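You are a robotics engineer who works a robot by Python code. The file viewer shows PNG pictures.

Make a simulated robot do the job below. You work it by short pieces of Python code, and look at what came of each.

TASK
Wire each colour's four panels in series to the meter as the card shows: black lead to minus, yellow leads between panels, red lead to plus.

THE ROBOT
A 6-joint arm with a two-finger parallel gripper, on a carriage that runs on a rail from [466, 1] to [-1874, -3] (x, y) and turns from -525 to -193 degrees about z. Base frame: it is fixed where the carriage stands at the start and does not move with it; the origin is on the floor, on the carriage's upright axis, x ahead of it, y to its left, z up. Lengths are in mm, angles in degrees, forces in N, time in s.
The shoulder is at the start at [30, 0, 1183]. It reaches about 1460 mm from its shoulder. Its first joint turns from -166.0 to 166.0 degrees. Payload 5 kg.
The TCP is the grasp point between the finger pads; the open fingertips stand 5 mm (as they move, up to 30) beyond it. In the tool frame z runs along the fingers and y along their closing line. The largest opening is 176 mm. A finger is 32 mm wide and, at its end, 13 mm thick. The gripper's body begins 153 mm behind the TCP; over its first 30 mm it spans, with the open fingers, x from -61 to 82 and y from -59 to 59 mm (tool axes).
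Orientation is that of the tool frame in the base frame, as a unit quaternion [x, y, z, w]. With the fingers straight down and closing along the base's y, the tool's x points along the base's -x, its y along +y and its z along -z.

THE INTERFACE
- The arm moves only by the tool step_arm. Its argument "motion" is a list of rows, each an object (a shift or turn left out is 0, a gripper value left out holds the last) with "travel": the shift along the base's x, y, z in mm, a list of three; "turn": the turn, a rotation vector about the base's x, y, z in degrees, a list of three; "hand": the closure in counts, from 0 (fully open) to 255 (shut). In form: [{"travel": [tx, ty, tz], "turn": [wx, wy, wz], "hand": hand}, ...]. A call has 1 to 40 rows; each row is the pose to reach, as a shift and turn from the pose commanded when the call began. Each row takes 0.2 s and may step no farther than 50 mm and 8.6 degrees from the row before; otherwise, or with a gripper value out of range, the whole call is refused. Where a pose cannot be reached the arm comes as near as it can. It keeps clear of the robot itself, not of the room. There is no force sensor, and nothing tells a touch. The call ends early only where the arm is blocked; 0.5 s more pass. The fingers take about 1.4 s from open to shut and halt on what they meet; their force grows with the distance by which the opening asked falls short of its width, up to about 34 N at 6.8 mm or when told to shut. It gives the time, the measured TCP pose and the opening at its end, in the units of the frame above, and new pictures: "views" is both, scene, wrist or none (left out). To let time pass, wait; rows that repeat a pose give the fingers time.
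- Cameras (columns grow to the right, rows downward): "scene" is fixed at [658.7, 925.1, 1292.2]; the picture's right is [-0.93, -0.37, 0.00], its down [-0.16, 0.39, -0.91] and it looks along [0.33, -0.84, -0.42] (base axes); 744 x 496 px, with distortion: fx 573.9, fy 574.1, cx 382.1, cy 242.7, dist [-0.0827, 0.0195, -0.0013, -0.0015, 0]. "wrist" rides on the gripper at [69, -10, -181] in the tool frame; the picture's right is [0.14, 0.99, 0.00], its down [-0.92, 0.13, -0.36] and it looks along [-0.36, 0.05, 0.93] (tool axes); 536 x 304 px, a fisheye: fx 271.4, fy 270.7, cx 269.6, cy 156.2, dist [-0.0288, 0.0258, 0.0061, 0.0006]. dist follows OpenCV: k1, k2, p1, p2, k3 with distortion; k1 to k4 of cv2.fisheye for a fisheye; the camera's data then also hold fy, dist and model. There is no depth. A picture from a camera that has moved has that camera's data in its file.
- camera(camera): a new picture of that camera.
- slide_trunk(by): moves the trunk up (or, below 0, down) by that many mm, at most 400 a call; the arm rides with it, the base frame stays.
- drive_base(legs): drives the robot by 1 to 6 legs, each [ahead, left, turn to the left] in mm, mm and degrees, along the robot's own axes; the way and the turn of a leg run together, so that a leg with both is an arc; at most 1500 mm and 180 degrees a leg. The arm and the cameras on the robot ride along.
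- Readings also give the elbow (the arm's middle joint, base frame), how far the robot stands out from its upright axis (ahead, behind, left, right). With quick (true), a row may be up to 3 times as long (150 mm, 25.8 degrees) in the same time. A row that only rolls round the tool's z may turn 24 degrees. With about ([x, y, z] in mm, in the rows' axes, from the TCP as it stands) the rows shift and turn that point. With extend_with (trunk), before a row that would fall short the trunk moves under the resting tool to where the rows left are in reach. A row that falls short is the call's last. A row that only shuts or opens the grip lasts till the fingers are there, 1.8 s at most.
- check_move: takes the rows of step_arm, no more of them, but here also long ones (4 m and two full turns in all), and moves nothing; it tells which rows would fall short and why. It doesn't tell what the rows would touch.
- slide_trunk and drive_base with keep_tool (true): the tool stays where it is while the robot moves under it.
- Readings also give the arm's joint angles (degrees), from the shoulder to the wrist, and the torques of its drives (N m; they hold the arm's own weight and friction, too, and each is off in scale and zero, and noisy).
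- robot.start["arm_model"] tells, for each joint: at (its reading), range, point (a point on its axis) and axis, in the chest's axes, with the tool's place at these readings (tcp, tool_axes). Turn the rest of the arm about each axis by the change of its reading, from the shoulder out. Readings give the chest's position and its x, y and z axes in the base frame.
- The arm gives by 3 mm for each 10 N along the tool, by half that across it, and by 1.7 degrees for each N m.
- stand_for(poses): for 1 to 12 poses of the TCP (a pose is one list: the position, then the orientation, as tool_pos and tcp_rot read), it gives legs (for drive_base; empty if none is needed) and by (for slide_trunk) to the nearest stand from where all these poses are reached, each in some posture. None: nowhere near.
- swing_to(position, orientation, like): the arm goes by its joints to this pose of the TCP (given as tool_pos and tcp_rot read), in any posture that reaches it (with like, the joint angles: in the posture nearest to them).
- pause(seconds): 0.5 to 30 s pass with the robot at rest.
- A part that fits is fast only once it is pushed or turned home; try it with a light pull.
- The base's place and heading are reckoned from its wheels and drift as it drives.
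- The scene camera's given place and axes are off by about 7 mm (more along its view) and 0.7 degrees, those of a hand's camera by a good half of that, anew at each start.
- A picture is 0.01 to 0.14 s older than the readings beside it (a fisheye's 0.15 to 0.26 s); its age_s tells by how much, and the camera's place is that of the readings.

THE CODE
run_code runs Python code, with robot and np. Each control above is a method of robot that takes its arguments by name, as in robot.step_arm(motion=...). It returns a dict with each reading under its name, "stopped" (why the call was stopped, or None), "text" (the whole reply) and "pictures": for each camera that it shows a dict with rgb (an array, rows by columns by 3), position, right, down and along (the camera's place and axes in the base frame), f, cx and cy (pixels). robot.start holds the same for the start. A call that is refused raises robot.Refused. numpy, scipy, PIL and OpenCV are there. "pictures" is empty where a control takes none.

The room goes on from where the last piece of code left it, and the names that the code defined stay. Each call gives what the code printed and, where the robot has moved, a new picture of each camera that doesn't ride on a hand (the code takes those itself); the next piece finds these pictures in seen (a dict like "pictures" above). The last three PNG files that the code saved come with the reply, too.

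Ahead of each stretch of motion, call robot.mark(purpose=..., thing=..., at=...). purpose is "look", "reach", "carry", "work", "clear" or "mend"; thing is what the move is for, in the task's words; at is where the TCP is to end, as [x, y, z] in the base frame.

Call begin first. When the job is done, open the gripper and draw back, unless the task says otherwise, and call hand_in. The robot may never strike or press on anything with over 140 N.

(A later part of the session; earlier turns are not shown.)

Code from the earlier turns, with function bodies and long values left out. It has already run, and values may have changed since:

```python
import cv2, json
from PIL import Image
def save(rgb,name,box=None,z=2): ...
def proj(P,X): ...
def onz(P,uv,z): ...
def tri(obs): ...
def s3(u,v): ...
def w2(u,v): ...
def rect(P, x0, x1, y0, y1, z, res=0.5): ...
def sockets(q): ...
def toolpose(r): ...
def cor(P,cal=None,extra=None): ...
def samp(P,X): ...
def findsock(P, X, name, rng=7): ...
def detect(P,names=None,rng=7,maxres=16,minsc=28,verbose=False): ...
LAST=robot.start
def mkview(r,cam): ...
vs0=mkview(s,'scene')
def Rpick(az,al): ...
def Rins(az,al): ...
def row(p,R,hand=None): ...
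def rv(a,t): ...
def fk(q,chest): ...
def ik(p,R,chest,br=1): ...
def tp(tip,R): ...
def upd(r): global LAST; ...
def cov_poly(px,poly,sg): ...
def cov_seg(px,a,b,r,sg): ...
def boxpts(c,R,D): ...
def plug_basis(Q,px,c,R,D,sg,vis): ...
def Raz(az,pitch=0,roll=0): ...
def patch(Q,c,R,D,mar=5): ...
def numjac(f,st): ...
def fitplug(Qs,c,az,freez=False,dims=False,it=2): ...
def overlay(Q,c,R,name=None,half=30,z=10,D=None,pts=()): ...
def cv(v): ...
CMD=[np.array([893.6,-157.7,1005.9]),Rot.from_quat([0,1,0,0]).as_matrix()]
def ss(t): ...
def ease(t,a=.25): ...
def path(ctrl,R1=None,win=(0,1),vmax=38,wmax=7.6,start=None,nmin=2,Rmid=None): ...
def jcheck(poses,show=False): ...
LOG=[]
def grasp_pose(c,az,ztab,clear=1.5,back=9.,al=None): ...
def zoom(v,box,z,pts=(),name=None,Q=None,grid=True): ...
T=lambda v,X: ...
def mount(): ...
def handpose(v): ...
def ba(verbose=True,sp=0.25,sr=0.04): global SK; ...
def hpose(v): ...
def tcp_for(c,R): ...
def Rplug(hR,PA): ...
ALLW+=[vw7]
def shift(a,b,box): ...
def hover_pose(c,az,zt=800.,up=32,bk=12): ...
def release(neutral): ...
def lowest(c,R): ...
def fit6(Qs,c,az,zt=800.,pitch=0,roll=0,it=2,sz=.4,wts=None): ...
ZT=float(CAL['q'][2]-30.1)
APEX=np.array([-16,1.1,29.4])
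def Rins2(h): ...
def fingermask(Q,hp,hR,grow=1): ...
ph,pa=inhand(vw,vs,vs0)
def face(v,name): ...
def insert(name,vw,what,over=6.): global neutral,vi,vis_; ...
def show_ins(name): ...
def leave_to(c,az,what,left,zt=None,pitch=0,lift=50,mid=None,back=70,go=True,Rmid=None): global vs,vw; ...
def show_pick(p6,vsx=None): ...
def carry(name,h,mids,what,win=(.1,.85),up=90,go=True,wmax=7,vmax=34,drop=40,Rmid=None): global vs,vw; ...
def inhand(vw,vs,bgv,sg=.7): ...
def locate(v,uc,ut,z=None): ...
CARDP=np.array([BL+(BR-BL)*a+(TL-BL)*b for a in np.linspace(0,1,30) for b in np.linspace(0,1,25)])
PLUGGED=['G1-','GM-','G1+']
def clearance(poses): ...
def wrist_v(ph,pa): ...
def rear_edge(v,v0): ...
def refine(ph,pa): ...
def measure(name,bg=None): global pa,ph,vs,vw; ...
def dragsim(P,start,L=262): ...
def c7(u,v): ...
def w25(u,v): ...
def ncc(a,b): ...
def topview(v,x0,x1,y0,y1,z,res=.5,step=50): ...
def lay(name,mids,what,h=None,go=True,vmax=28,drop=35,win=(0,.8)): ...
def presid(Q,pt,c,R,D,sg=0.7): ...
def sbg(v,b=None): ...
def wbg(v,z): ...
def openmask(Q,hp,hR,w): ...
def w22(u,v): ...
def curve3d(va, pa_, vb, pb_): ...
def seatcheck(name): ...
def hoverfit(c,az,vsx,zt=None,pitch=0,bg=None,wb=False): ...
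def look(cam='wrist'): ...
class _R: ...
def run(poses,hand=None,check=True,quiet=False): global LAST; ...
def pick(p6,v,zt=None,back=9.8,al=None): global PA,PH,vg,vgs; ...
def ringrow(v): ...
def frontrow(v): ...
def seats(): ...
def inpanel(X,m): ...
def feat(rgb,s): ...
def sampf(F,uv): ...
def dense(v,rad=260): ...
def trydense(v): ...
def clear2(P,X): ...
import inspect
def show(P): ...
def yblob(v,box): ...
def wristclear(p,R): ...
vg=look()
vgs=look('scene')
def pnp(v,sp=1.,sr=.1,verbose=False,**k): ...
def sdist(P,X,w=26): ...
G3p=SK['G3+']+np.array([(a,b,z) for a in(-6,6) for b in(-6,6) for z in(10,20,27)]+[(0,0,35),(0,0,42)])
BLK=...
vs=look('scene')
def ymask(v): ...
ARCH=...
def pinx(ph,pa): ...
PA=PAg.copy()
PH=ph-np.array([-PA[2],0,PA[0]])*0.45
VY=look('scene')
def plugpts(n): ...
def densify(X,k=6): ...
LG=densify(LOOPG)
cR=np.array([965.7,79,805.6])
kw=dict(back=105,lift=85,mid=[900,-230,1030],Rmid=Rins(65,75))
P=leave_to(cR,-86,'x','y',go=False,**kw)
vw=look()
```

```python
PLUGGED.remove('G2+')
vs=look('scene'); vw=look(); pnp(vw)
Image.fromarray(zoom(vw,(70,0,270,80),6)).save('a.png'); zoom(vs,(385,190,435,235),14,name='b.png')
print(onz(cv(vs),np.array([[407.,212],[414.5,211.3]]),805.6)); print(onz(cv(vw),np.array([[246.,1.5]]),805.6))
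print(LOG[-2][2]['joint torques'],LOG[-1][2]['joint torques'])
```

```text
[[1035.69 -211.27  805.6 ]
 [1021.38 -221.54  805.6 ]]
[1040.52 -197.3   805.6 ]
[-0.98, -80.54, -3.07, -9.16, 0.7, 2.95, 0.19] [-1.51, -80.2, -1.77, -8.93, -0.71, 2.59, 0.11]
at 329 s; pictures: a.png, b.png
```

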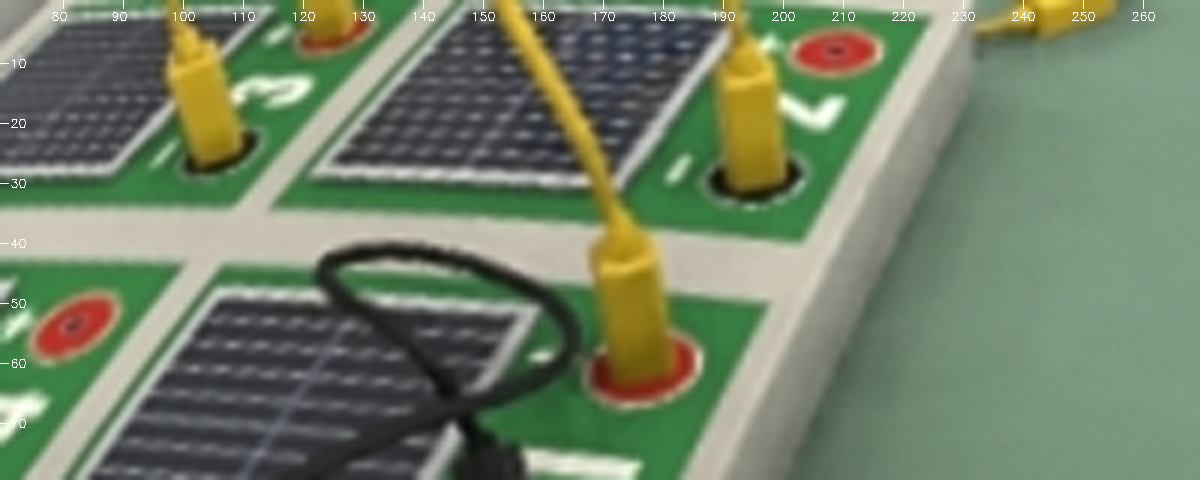

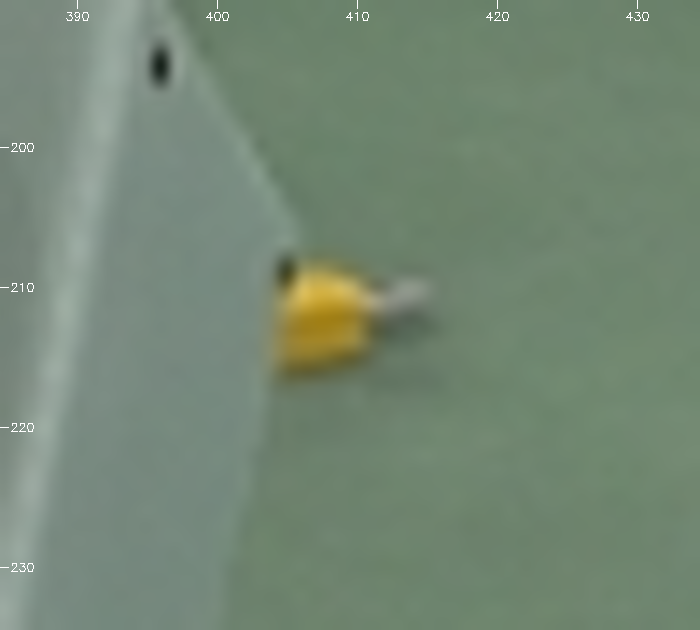

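```python
cM=np.array([1040,-209,805.6]); azM=214
R=Rpick(azM,48); d=Raz(azM)[:,0]; g=np.array([cM[0],cM[1],ZT+1.2])-d*10.6-R@APEX; pre=g+[0,0,34]-d*6
P=path([CMD[0]+[0,-20,110],[975,-120,1040],pre+[-15,-25,150],pre],R,win=(.15,.85),wmax=7); print(jcheck(P,True))
print(';'.join(str((q+Rq@APEX).round().astype(int).tolist()) for q,Rq in P)); clearance(P); print(sdist(P,LG)); print(sdist(P,CARDP)); print(sdist(P,ARCH)); print([wristclear(*q) for q in P[-3:]])
Image.fromarray(topview(vs0,1020,1120,-230,-110,829.5,res=.125,step=10)).save('a.png')
```

```text
rows 16 min [-30.1   39.23  72.96 -51.5   63.01 -32.58] max [  3.62  59.41 111.5  -26.83  91.82 -23.1 ] step [3.6  3.38 5.12 3.21 3.32 1.9 ]
True
[964, 97, 840];[965, 85, 865];[967, 61, 894];[969, 32, 917];[973, 1, 935];[977, -29, 948];[982, -60, 958];[989, -90, 963];[997, -118, 965];[1005, -143, 961];[1015, -164, 953];[1025, -183, 937];[1039, -199, 907];[1048, -203, 871];[1053, -201, 844];[1054, -200, 835]
{'card': 36, 'G2-': 65, 'G3+': 66, 'wall': 52}
[117, 110, 100, 94, 83, 79, 76, 71, 74, 82, 74, 60, 48, 34, 28, 28]
[317, 313, 302, 286, 269, 253, 234, 215, 194, 175, 148, 105, 66, 44, 37, 36]
[218, 217, 216, 213, 213, 217, 204, 191, 187, 186, 180, 161, 130, 93, 66, 57]
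[(135, array([1263.,  -59., 1126.])), (127, array([1268.,  -57., 1098.])), (125, array([1269.,  -56., 1089.]))]
at 329 s; pictures: a.png
```

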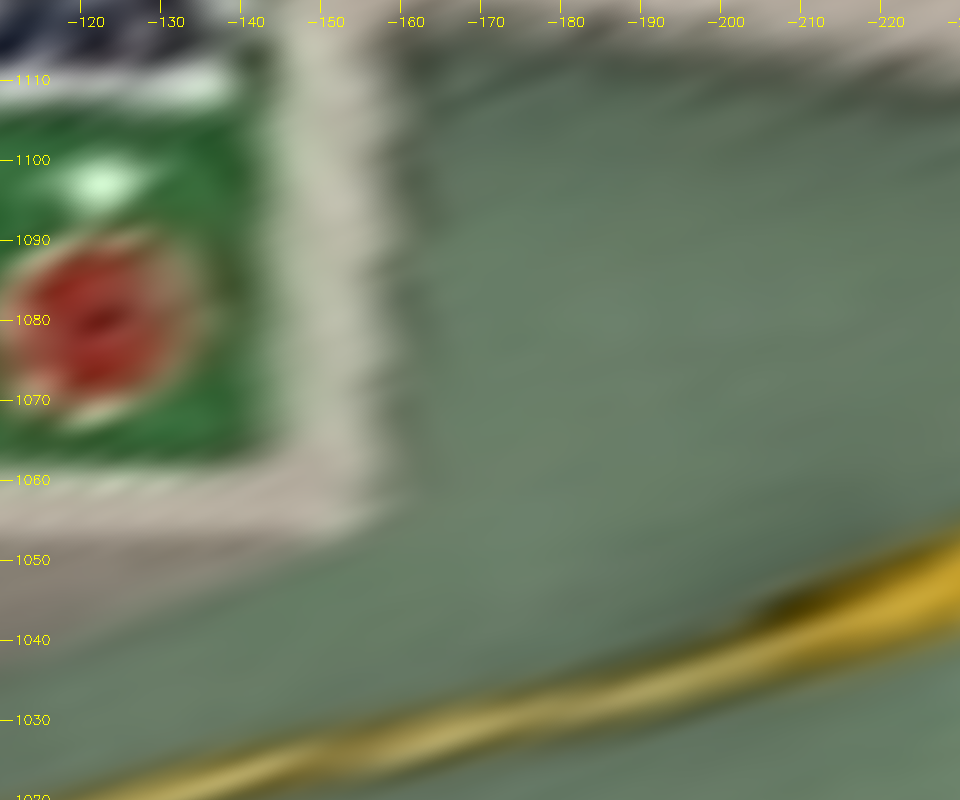

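```python
robot.mark(purpose='mend',thing='yellow plug that came out of green panel 2 plus',at=g.tolist())
run(P); look(); vw=look(); vs=look('scene'); ALLW.append(vw); pnp(vw,verbose=True)
save(vw['rgb'],'a.png',None,2.2); zoom(vs,(250,100,450,260),5.5,name='c.png')
```

```text
t 333.1 pos [1061.8, -192.9, 865.1] err [-1.81  1.5  -1.24] [-0.48  0.48 -0.14] w 23.6 stop None
pnp 1 [-7.15  2.27 -0.23 -0.05 -0.03  0.02] rms 0.02
at 333 s; pictures: scene, a.png, c.png
```

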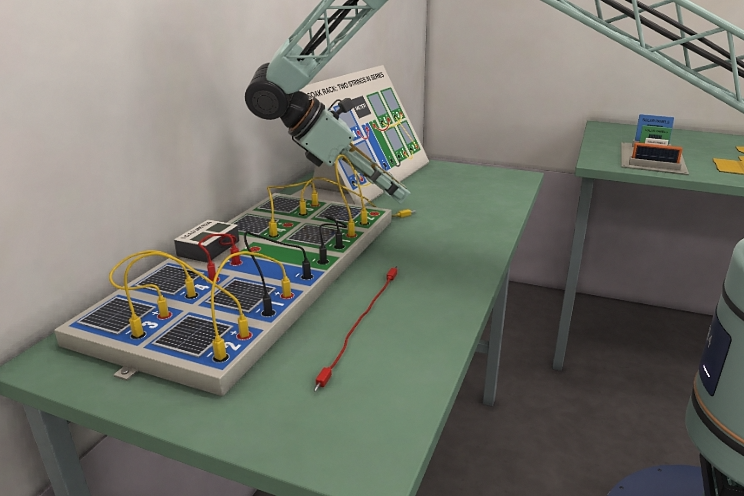

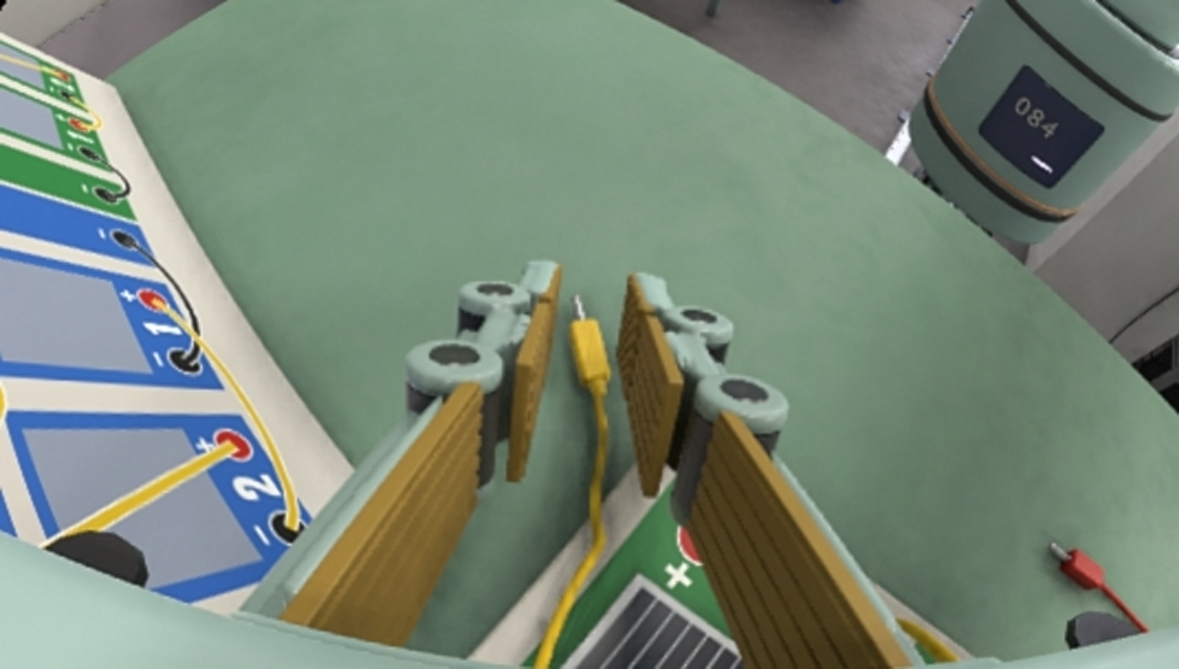

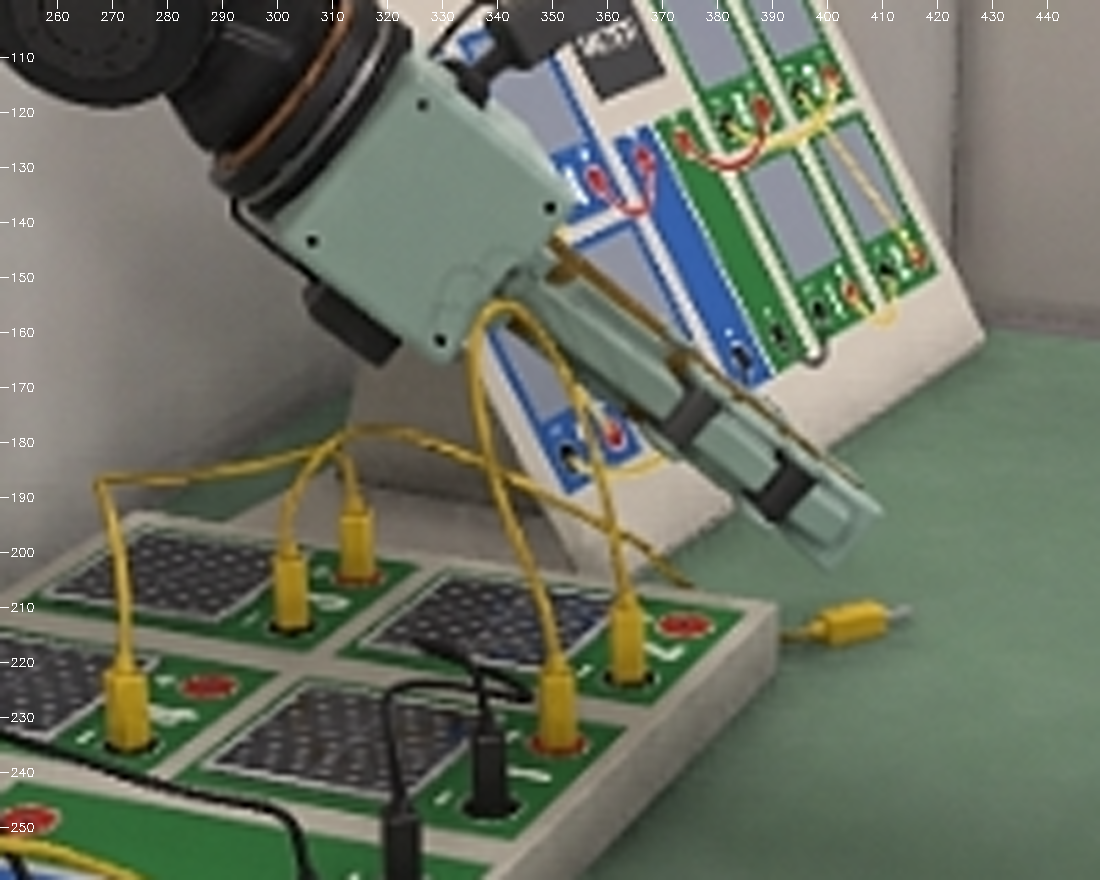

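```python
vw['ex']=np.zeros(6)
p6=hoverfit(np.array([1042,-205,805.6]),232,vs)
RACK=np.array([(x,y,z) for x in np.arange(1053.5,1200,3) for y in np.arange(-158,-90,3) for z in (829.5,)]+[(x,y,z) for x in np.arange(1053.5,1200,3) for y in(-158,) for z in (805,812,820)]+[(1053.5,y,z) for y in np.arange(-158,-90,3) for z in (805,812,820)])
for al in (50,44,38,32,26):
    r=[]
    for az in (214,220,226,232,238):
        R=Rpick(az,al); d=Raz(az)[:,0]; g=np.array([p6[0],p6[1],ZT+1.2])-d*(32*np.cos(np.radians(al))-10.8)-R@APEX; r.append((sdist([(g,R)],RACK,23.6)[0],sdist([(g,R)],LG)[0],sdist([(g,R)],plugpts('G2-'))[0]))
    print('pick al',al,r)
```

```text
[1039.17 -204.22  805.79  231.19    1.34    0.54] 10.3 hand-cmd [-1.57 -0.07 -0.53]
pick al 50 [(-7, 19, 39), (-5, 6, 27), (-4, -8, 16), (-2, -21, 12), (-1, -35, 15)]
pick al 44 [(-5, 19, 41), (-2, 6, 31), (-1, -8, 25), (1, -21, 26), (2, -35, 29)]
pick al 38 [(-2, 19, 45), (0, 6, 39), (2, -8, 37), (4, -21, 39), (5, -19, 37)]
pick al 32 [(0, 19, 53), (2, 6, 50), (5, -8, 50), (6, -5, 48), (8, -3, 48)]
pick al 26 [(2, 19, 62), (5, 7, 61), (7, 9, 61), (9, 12, 60), (10, 6, 61)]
at 333 s; pictures: a.png, b.png
```

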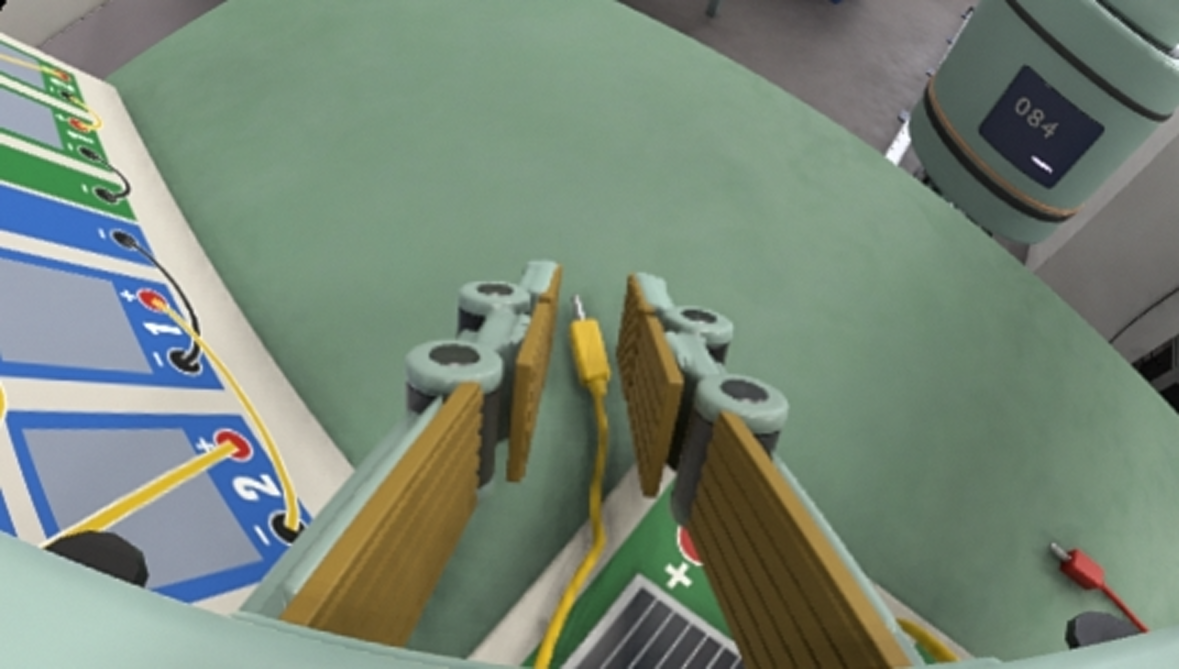

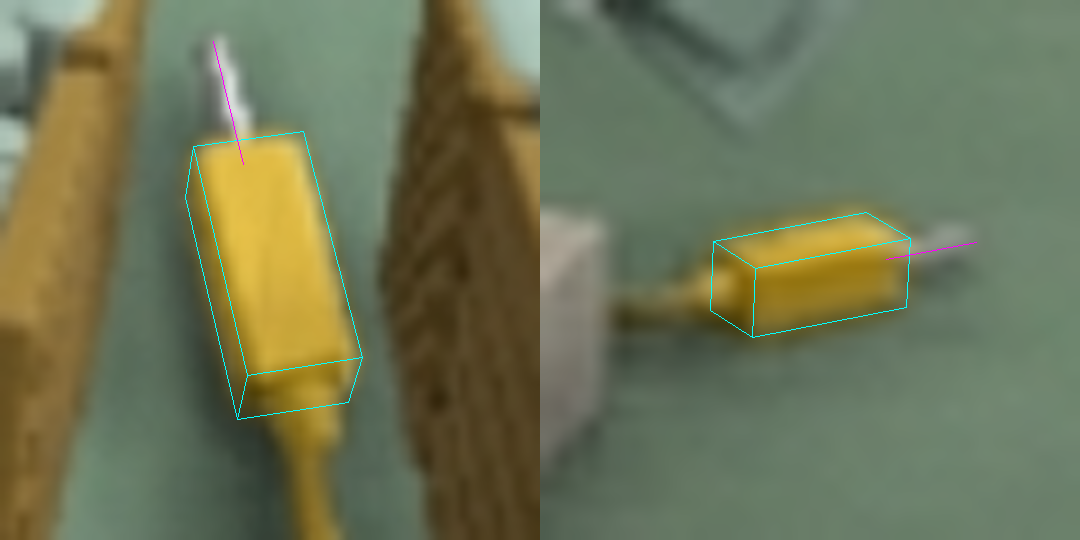

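```python
alM,azM=28.,227.; backM=32*np.cos(np.radians(alM))-10.8
R=Rpick(azM,alM); d=Raz(azM)[:,0]; g=np.array([p6[0],p6[1],ZT+1.2])-d*backM-R@APEX+[1.3,0,.5]
P=path([g+[0,0,34],g+[0,0,19]],R,win=(0,.95),wmax=6.5,vmax=16); print(jcheck(P,True))
print(';'.join(str((q+Rq@APEX).round().astype(int).tolist()) for q,Rq in P)); print(sdist(P,LG),sdist(P,RACK),sdist(P,CARDP))
assert min(sdist(P,LG))>5 and min(sdist(P,RACK))>8
run(P); look(); vw=look(); vs2=look('scene'); pnp(vw,verbose=True); vw['ex']=np.zeros(6)
p6=hoverfit(p6[:3],231,vs); save(vw['rgb'],'a.png',None,2.2); zoom(vs2,(250,100,450,260),5.5,name='c.png')
```

```text
rows 6 min [  3.2   48.39  72.7  -26.9   60.59 -35.78] max [  5.31  59.8   91.54 -25.24  89.7  -26.3 ] step [0.62 3.06 4.89 0.45 7.38 2.61]
True
[1052, -199, 835];[1051, -197, 834];[1051, -195, 832];[1051, -193, 828];[1052, -192, 824];[1052, -191, 820]
[25, 20, 13, 9, 17, 16] [22, 22, 22, 21, 20, 18] [39, 47, 58, 67, 66, 65]
t 334.8 pos [1051.8, -190.5, 853.2] err [-1.15  1.95 -0.55] [-0.16  0.22  0.04] w 24.3 stop None
pnp 1 [-0.71 -0.35  0.17  0.01 -0.02  0.01] rms 0.01
[1038.67 -202.15  806.38  230.5     1.96   -4.53] 9.6 hand-cmd [-1.77  1.82 -1.26]
at 335 s; pictures: scene, b.png, a.png, c.png
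```

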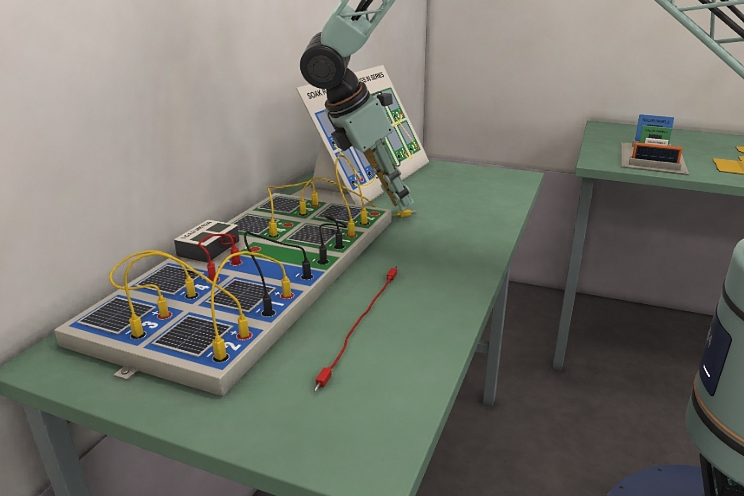

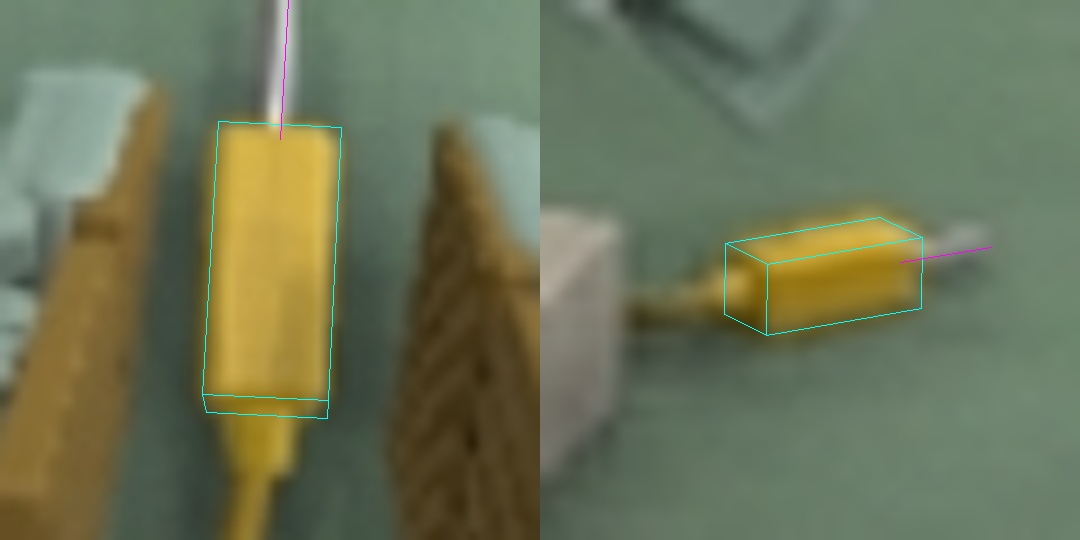

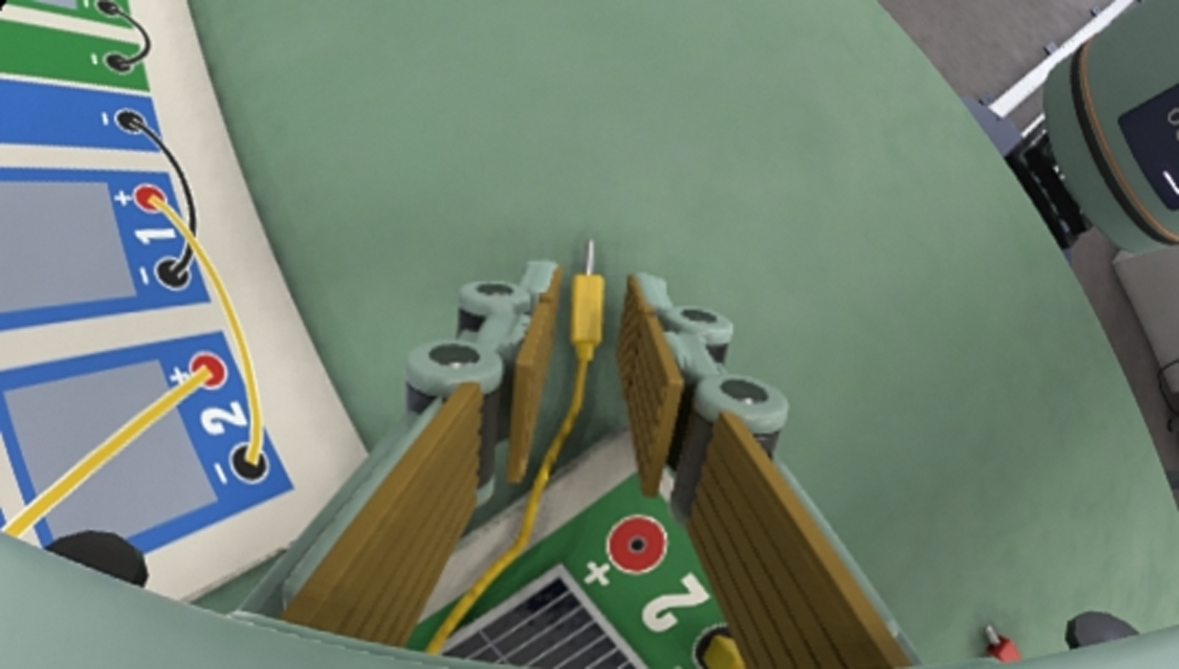

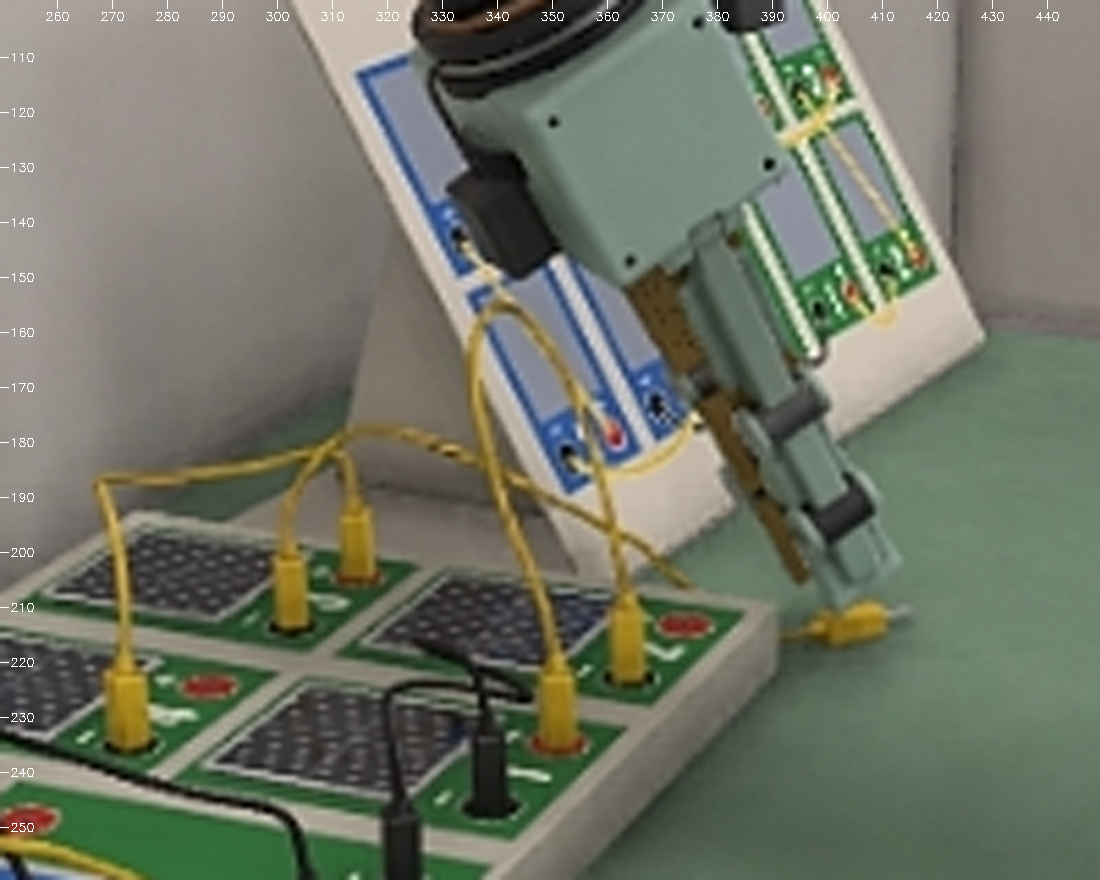

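```python
pp=p6.copy(); pp[2]=805.7; pp[3]=227; pp[4]=0
def pick2(p6,v,back,al,zt=ZT):
    global PH,PA,vg,vgs
    c=p6[:3]; Rp=Raz(p6[3],0); R=Rpick(p6[3],al); ap=c-Rp[:,0]*back; ap[2]=zt+1.2
    off=(hpose(v)[0]-CMD[0])*.9; off[2]=off[2]*.6-.25; g=ap-R@APEX-off; dz=CMD[0][2]-g[2]
    run(path([g+[0,0,dz*.55],g],R,vmax=14),quiet=True); r=run([(g,R)],255); vg=look(); vgs=look('scene'); vg['ex']=np.zeros(6)
    hp=(hpose(vg)[0]+g+off)/2; PH=(c-hp)@R; PA=Rp[:,0]@R; PA[1]=0; PA/=np.linalg.norm(PA); PH=PH+np.array([-PA[2],0,PA[0]])*0.3+PA*0.2; PH[1]=1.1
    print('PH',PH,'off',off,hpose(vg)[0]-g)
vw['obs']={}
pick2(pp,vw,backM,alM)
hp,hR=hpose(vg); c=hp+hR@PH; Rp=Rplug(hR,PA)
Image.fromarray(np.hstack([overlay(cv(vgs),c,Rp,half=22,z=15),cv2.resize(overlay(cv(vg),c,Rp,half=44,z=8),(660,660))])).save('c.png')
for h in (30,38):
    P=carry('G2+',h,[[1045,-170,920]],'x',go=False,up=75,win=(.12,.9),drop=32); print(); clearance(P); print(sdist(P,LG,12),sdist(P,RACK,12),sdist(P,plugpts('G2-'),12))
```

```text
t 336.9 pos [1051.6, -189.7, 833.6] err [-1.15  2.32 -1.58] [-0.14  0.32 -0.25] w 12.2 stop None
PH [ 0.92  1.1  33.2 ] off [-1.59  1.64 -0.93] [-2.44 -0.11 -0.85]
rows 17 min [   5.1    32.23   91.7   -25.6    22.85 -176.48] max [ 30.3   49.7  131.37 118.14  61.34 -34.8 ] step [ 2.22  3.71  3.48 22.04  8.56 21.86]
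[1041. -203.  815.];[1038. -202.  839.];[1037. -198.  859.];[1038. -193.  866.];[1039. -188.  870.];[1041. -183.  875.];[1043. -178.  878.];[1046. -172.  881.];[1049. -166.  884.];[1053. -159.  886.];[1057. -153.  887.];[1061. -147.  888.];[1065. -141.  888.];[1069. -136.  888.];[1073. -130.  887.];[1078. -122.  876.];[1079. -121.  868.];
{'card': 58, 'G2-': 36, 'bodyz': 56}
[8, 28, 61, 84, 92, 93, 90, 88, 85, 78, 71, 65, 59, 53, 48, 43, 45] [10, 25, 35, 40, 44, 49, 54, 57, 58, 56, 54, 53, 51, 49, 46, 35, 27] [64, 75, 88, 93, 93, 92, 90, 86, 82, 76, 70, 64, 59, 54, 49, 39, 38]
rows 17 min [   5.1    33.25   91.7   -25.6    27.48 -171.43] max [ 32.13  49.7  126.23 105.81  61.34 -34.8 ] step [ 2.38  3.63  3.26 17.72  7.45 18.08]
[1041. -203.  814.];[1039. -203.  839.];[1037. -198.  859.];[1038. -194.  865.];[1040. -189.  870.];[1042. -184.  875.];[1044. -179.  878.];[1047. -173.  881.];[1050. -167.  884.];[1053. -160.  886.];[1057. -154.  887.];[1061. -148.  888.];[1065. -142.  888.];[1069. -136.  888.];[1073. -130.  887.];[1078. -122.  876.];[1079. -121.  868.];
{'card': 58, 'G2-': 39, 'bodyz': 56}
[7, 28, 61, 85, 93, 95, 93, 91, 86, 80, 73, 67, 61, 55, 50, 44, 47] [10, 25, 35, 40, 45, 49, 54, 58, 58, 56, 54, 52, 51, 49, 47, 35, 27] [64, 75, 89, 94, 95, 94, 92, 88, 83, 77, 72, 66, 61, 56, 50, 41, 40]
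at 337 s; pictures: scene, c.png
```

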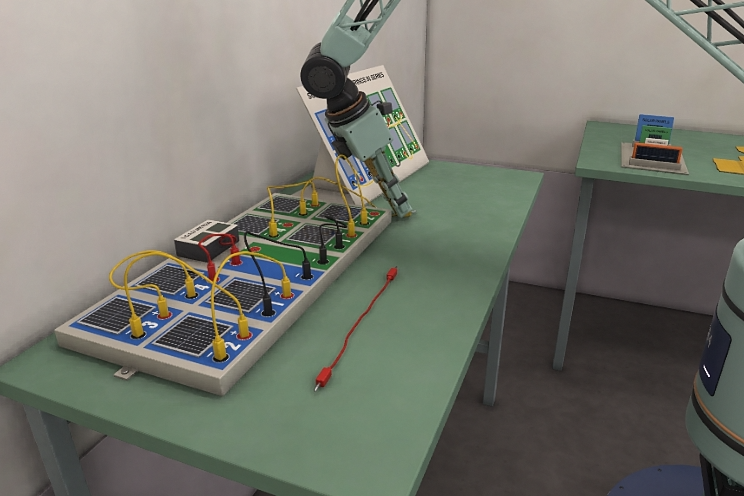

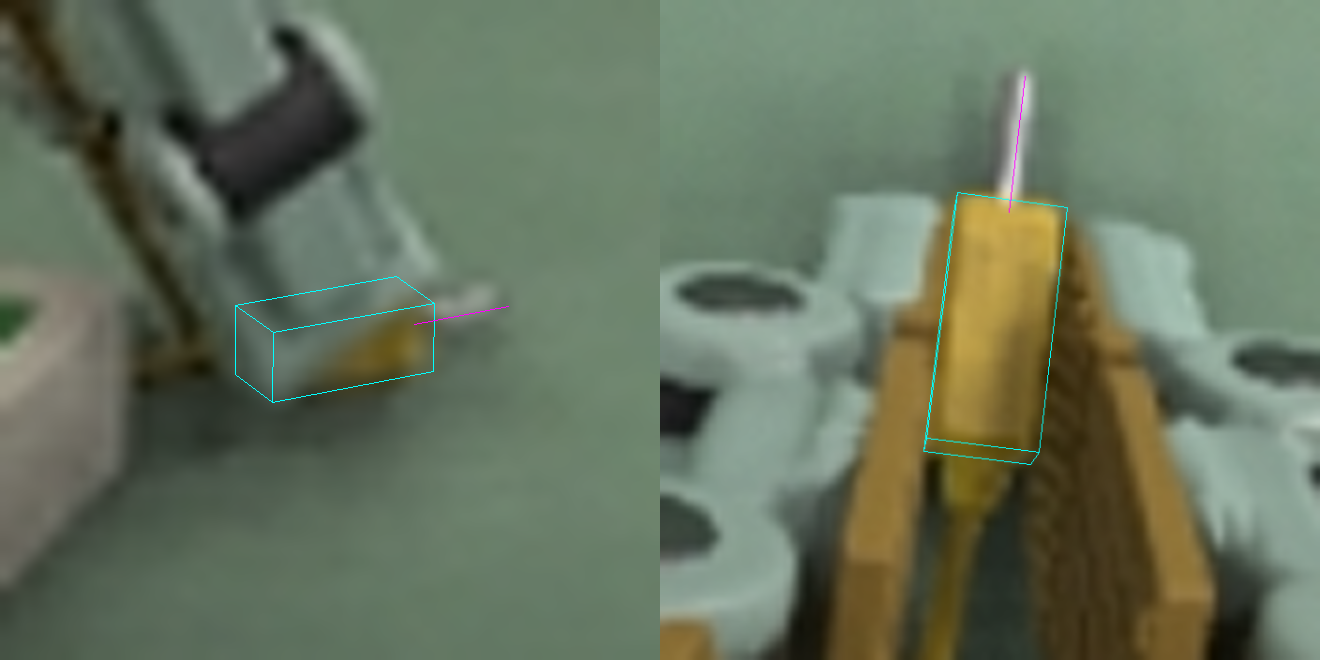

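```python
for h in (46,50,54):
    P=carry('G2+',h,[[1045,-170,920]],'x',go=False,up=75,win=(.12,.9),drop=32); print()
    q=ik(P[-1][0]-[0,0,30],P[-1][1],np.array(LAST['chest position'])); print(h,q)
    if q[5]>-168: break
PHg,PAg=PH.copy(),PA.copy()
assert jcheck(P)
robot.mark(purpose='mend',thing='yellow plug back to green panel 2 plus',at=P[-1][0].tolist()); run(P); look(); measure('G2+')
zoom(vs,(250,100,470,260),5,name='b.png')
```

```text
rows 17 min [   5.1    34.25   91.7   -25.6    31.68 -166.07] max [ 33.2   49.7  120.65  94.18  61.36 -34.8 ] step [ 2.48  3.55  3.01 14.57  6.56 15.41]
[1041. -203.  814.];[1039. -203.  839.];[1038. -199.  859.];[1039. -195.  865.];[1041. -190.  870.];[1043. -185.  875.];[1045. -180.  878.];[1048. -174.  881.];[1051. -168.  884.];[1054. -161.  886.];[1058. -155.  887.];[1062. -149.  888.];[1065. -142.  888.];[1069. -137.  888.];[1073. -130.  887.];[1078. -122.  876.];[1079. -121.  868.];
46 [  33.08   49.8   120.26   95.52   60.58 -168.79]
rows 17 min [   5.1    34.78   91.68  -25.6    33.76 -163.47] max [ 33.49  49.7  117.73  88.74  61.37 -34.8 ] step [ 2.51  3.5   2.89 13.31  6.21 14.36]
[1041. -203.  814.];[1039. -203.  839.];[1038. -199.  859.];[1040. -195.  866.];[1041. -191.  870.];[1043. -186.  875.];[1046. -180.  878.];[1048. -174.  881.];[1051. -168.  884.];[1055. -162.  886.];[1058. -155.  887.];[1062. -149.  888.];[1066. -143.  888.];[1069. -137.  888.];[1073. -130.  887.];[1078. -122.  876.];[1079. -121.  868.];
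50 [  33.37   50.4   117.35   90.     61.29 -166.1 ]
t 340.8 pos [1059.8, -142.7, 883.2] err [-1.72  1.34 -0.88] [-0.01  0.05 -0.2 ] w 12.2 stop None
pnp 3 [ 0.48  0.01 -0.4  -0.2   0.08  0.02] rms 0.04
dense [ 0.98  0.79  0.33 -0.05  0.09 -0.06] 4263
in-hand shift (h, axis, pitch) [-0.    0.35  0.41] rms 8.6 npx 120
rear edge 152.1 35 axis shift 0.04
tip-sock [-1.66  0.53  7.7 ] [ 0.    0.01 -1.  ] hand-cmd [-1.73  0.44 -0.41] ph [ 1.31  1.1  33.3 ]
at 341 s; pictures: scene, c.png, a.png, b.png
```

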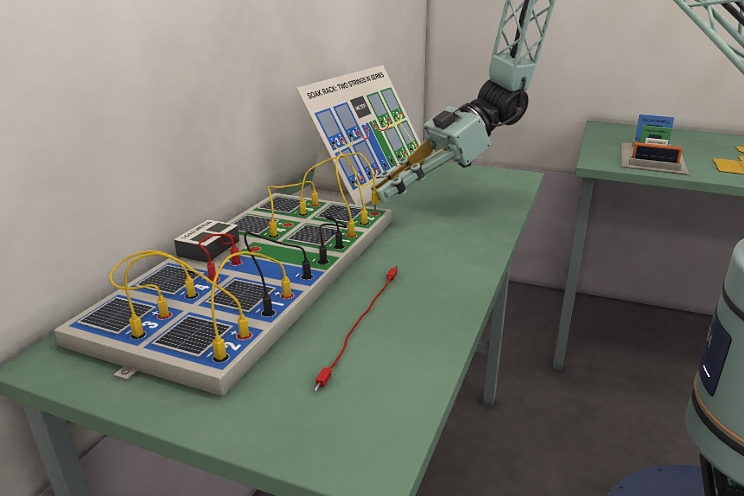

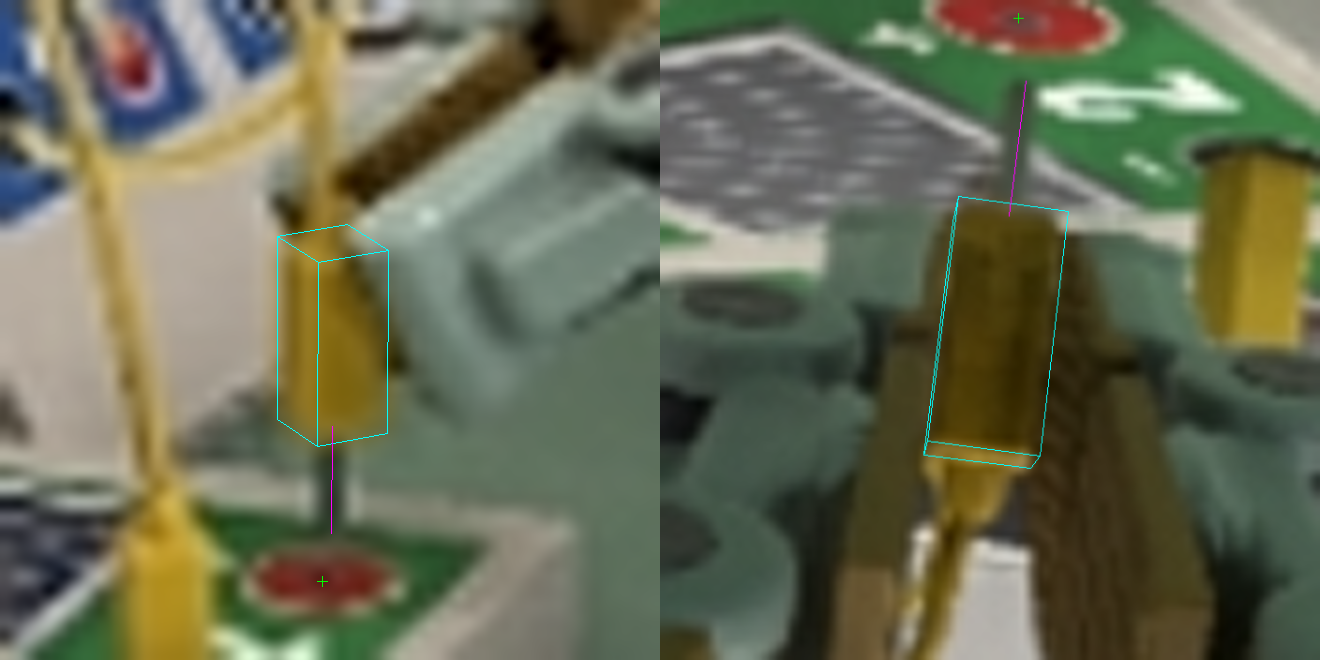

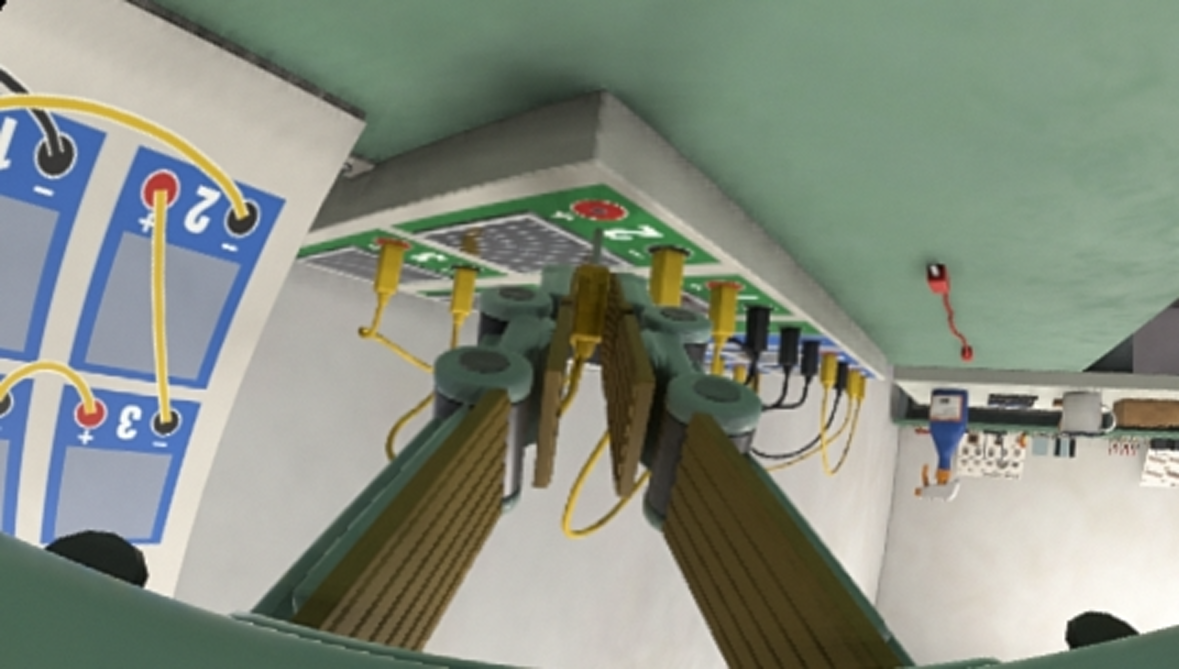

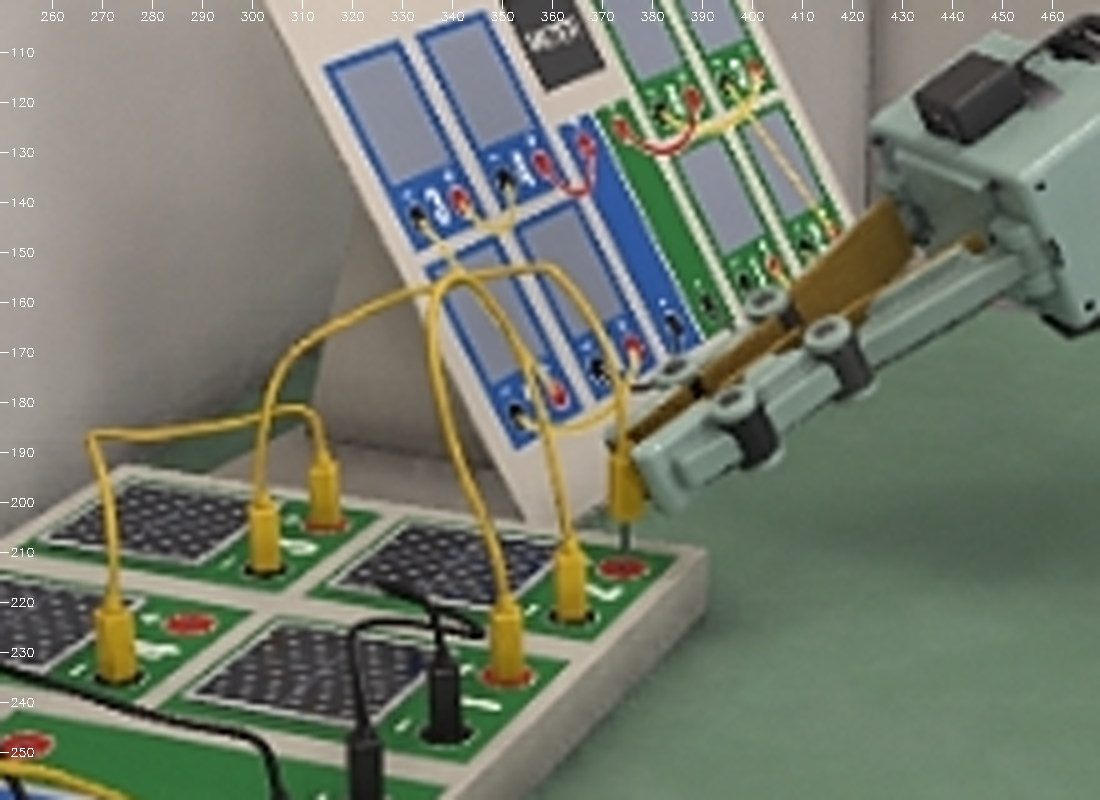

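```python
src=inspect.getsource(insert).replace("def insert(name,vw,what,over=6.):","def insert_m(name,vw,what,over=6.):").replace("purpose='work'","purpose='mend'"); exec(src)
PH,PA=ph,pa; PH[1]=.8
insert_m('G2+',vw,'yellow plug into green panel 2 plus'); PLUGGED.append('G2+'); show_ins('G2+'); seatcheck('G2+')
VY=look('scene'); save(vi['rgb'],'a.png',None,2.2); zoom(VY,(260,140,400,250),8,name='c.png')
```

```text
corr [ 1.45 -0.33] entered: give [-0.34  1.28  0.87]
pressed: give [-0.11 -0.94  4.27] dT2 13.6
pulled: give [ 1.02  0.59 -3.23] rise 0.5 px [-0.16 -0.06] face [-0.57  0.83  0.8 ] dT2 -2.7 t 343.4
gap under the plug 1.1 mm
at 343 s; pictures: scene, b.png, a.png, c.png
```

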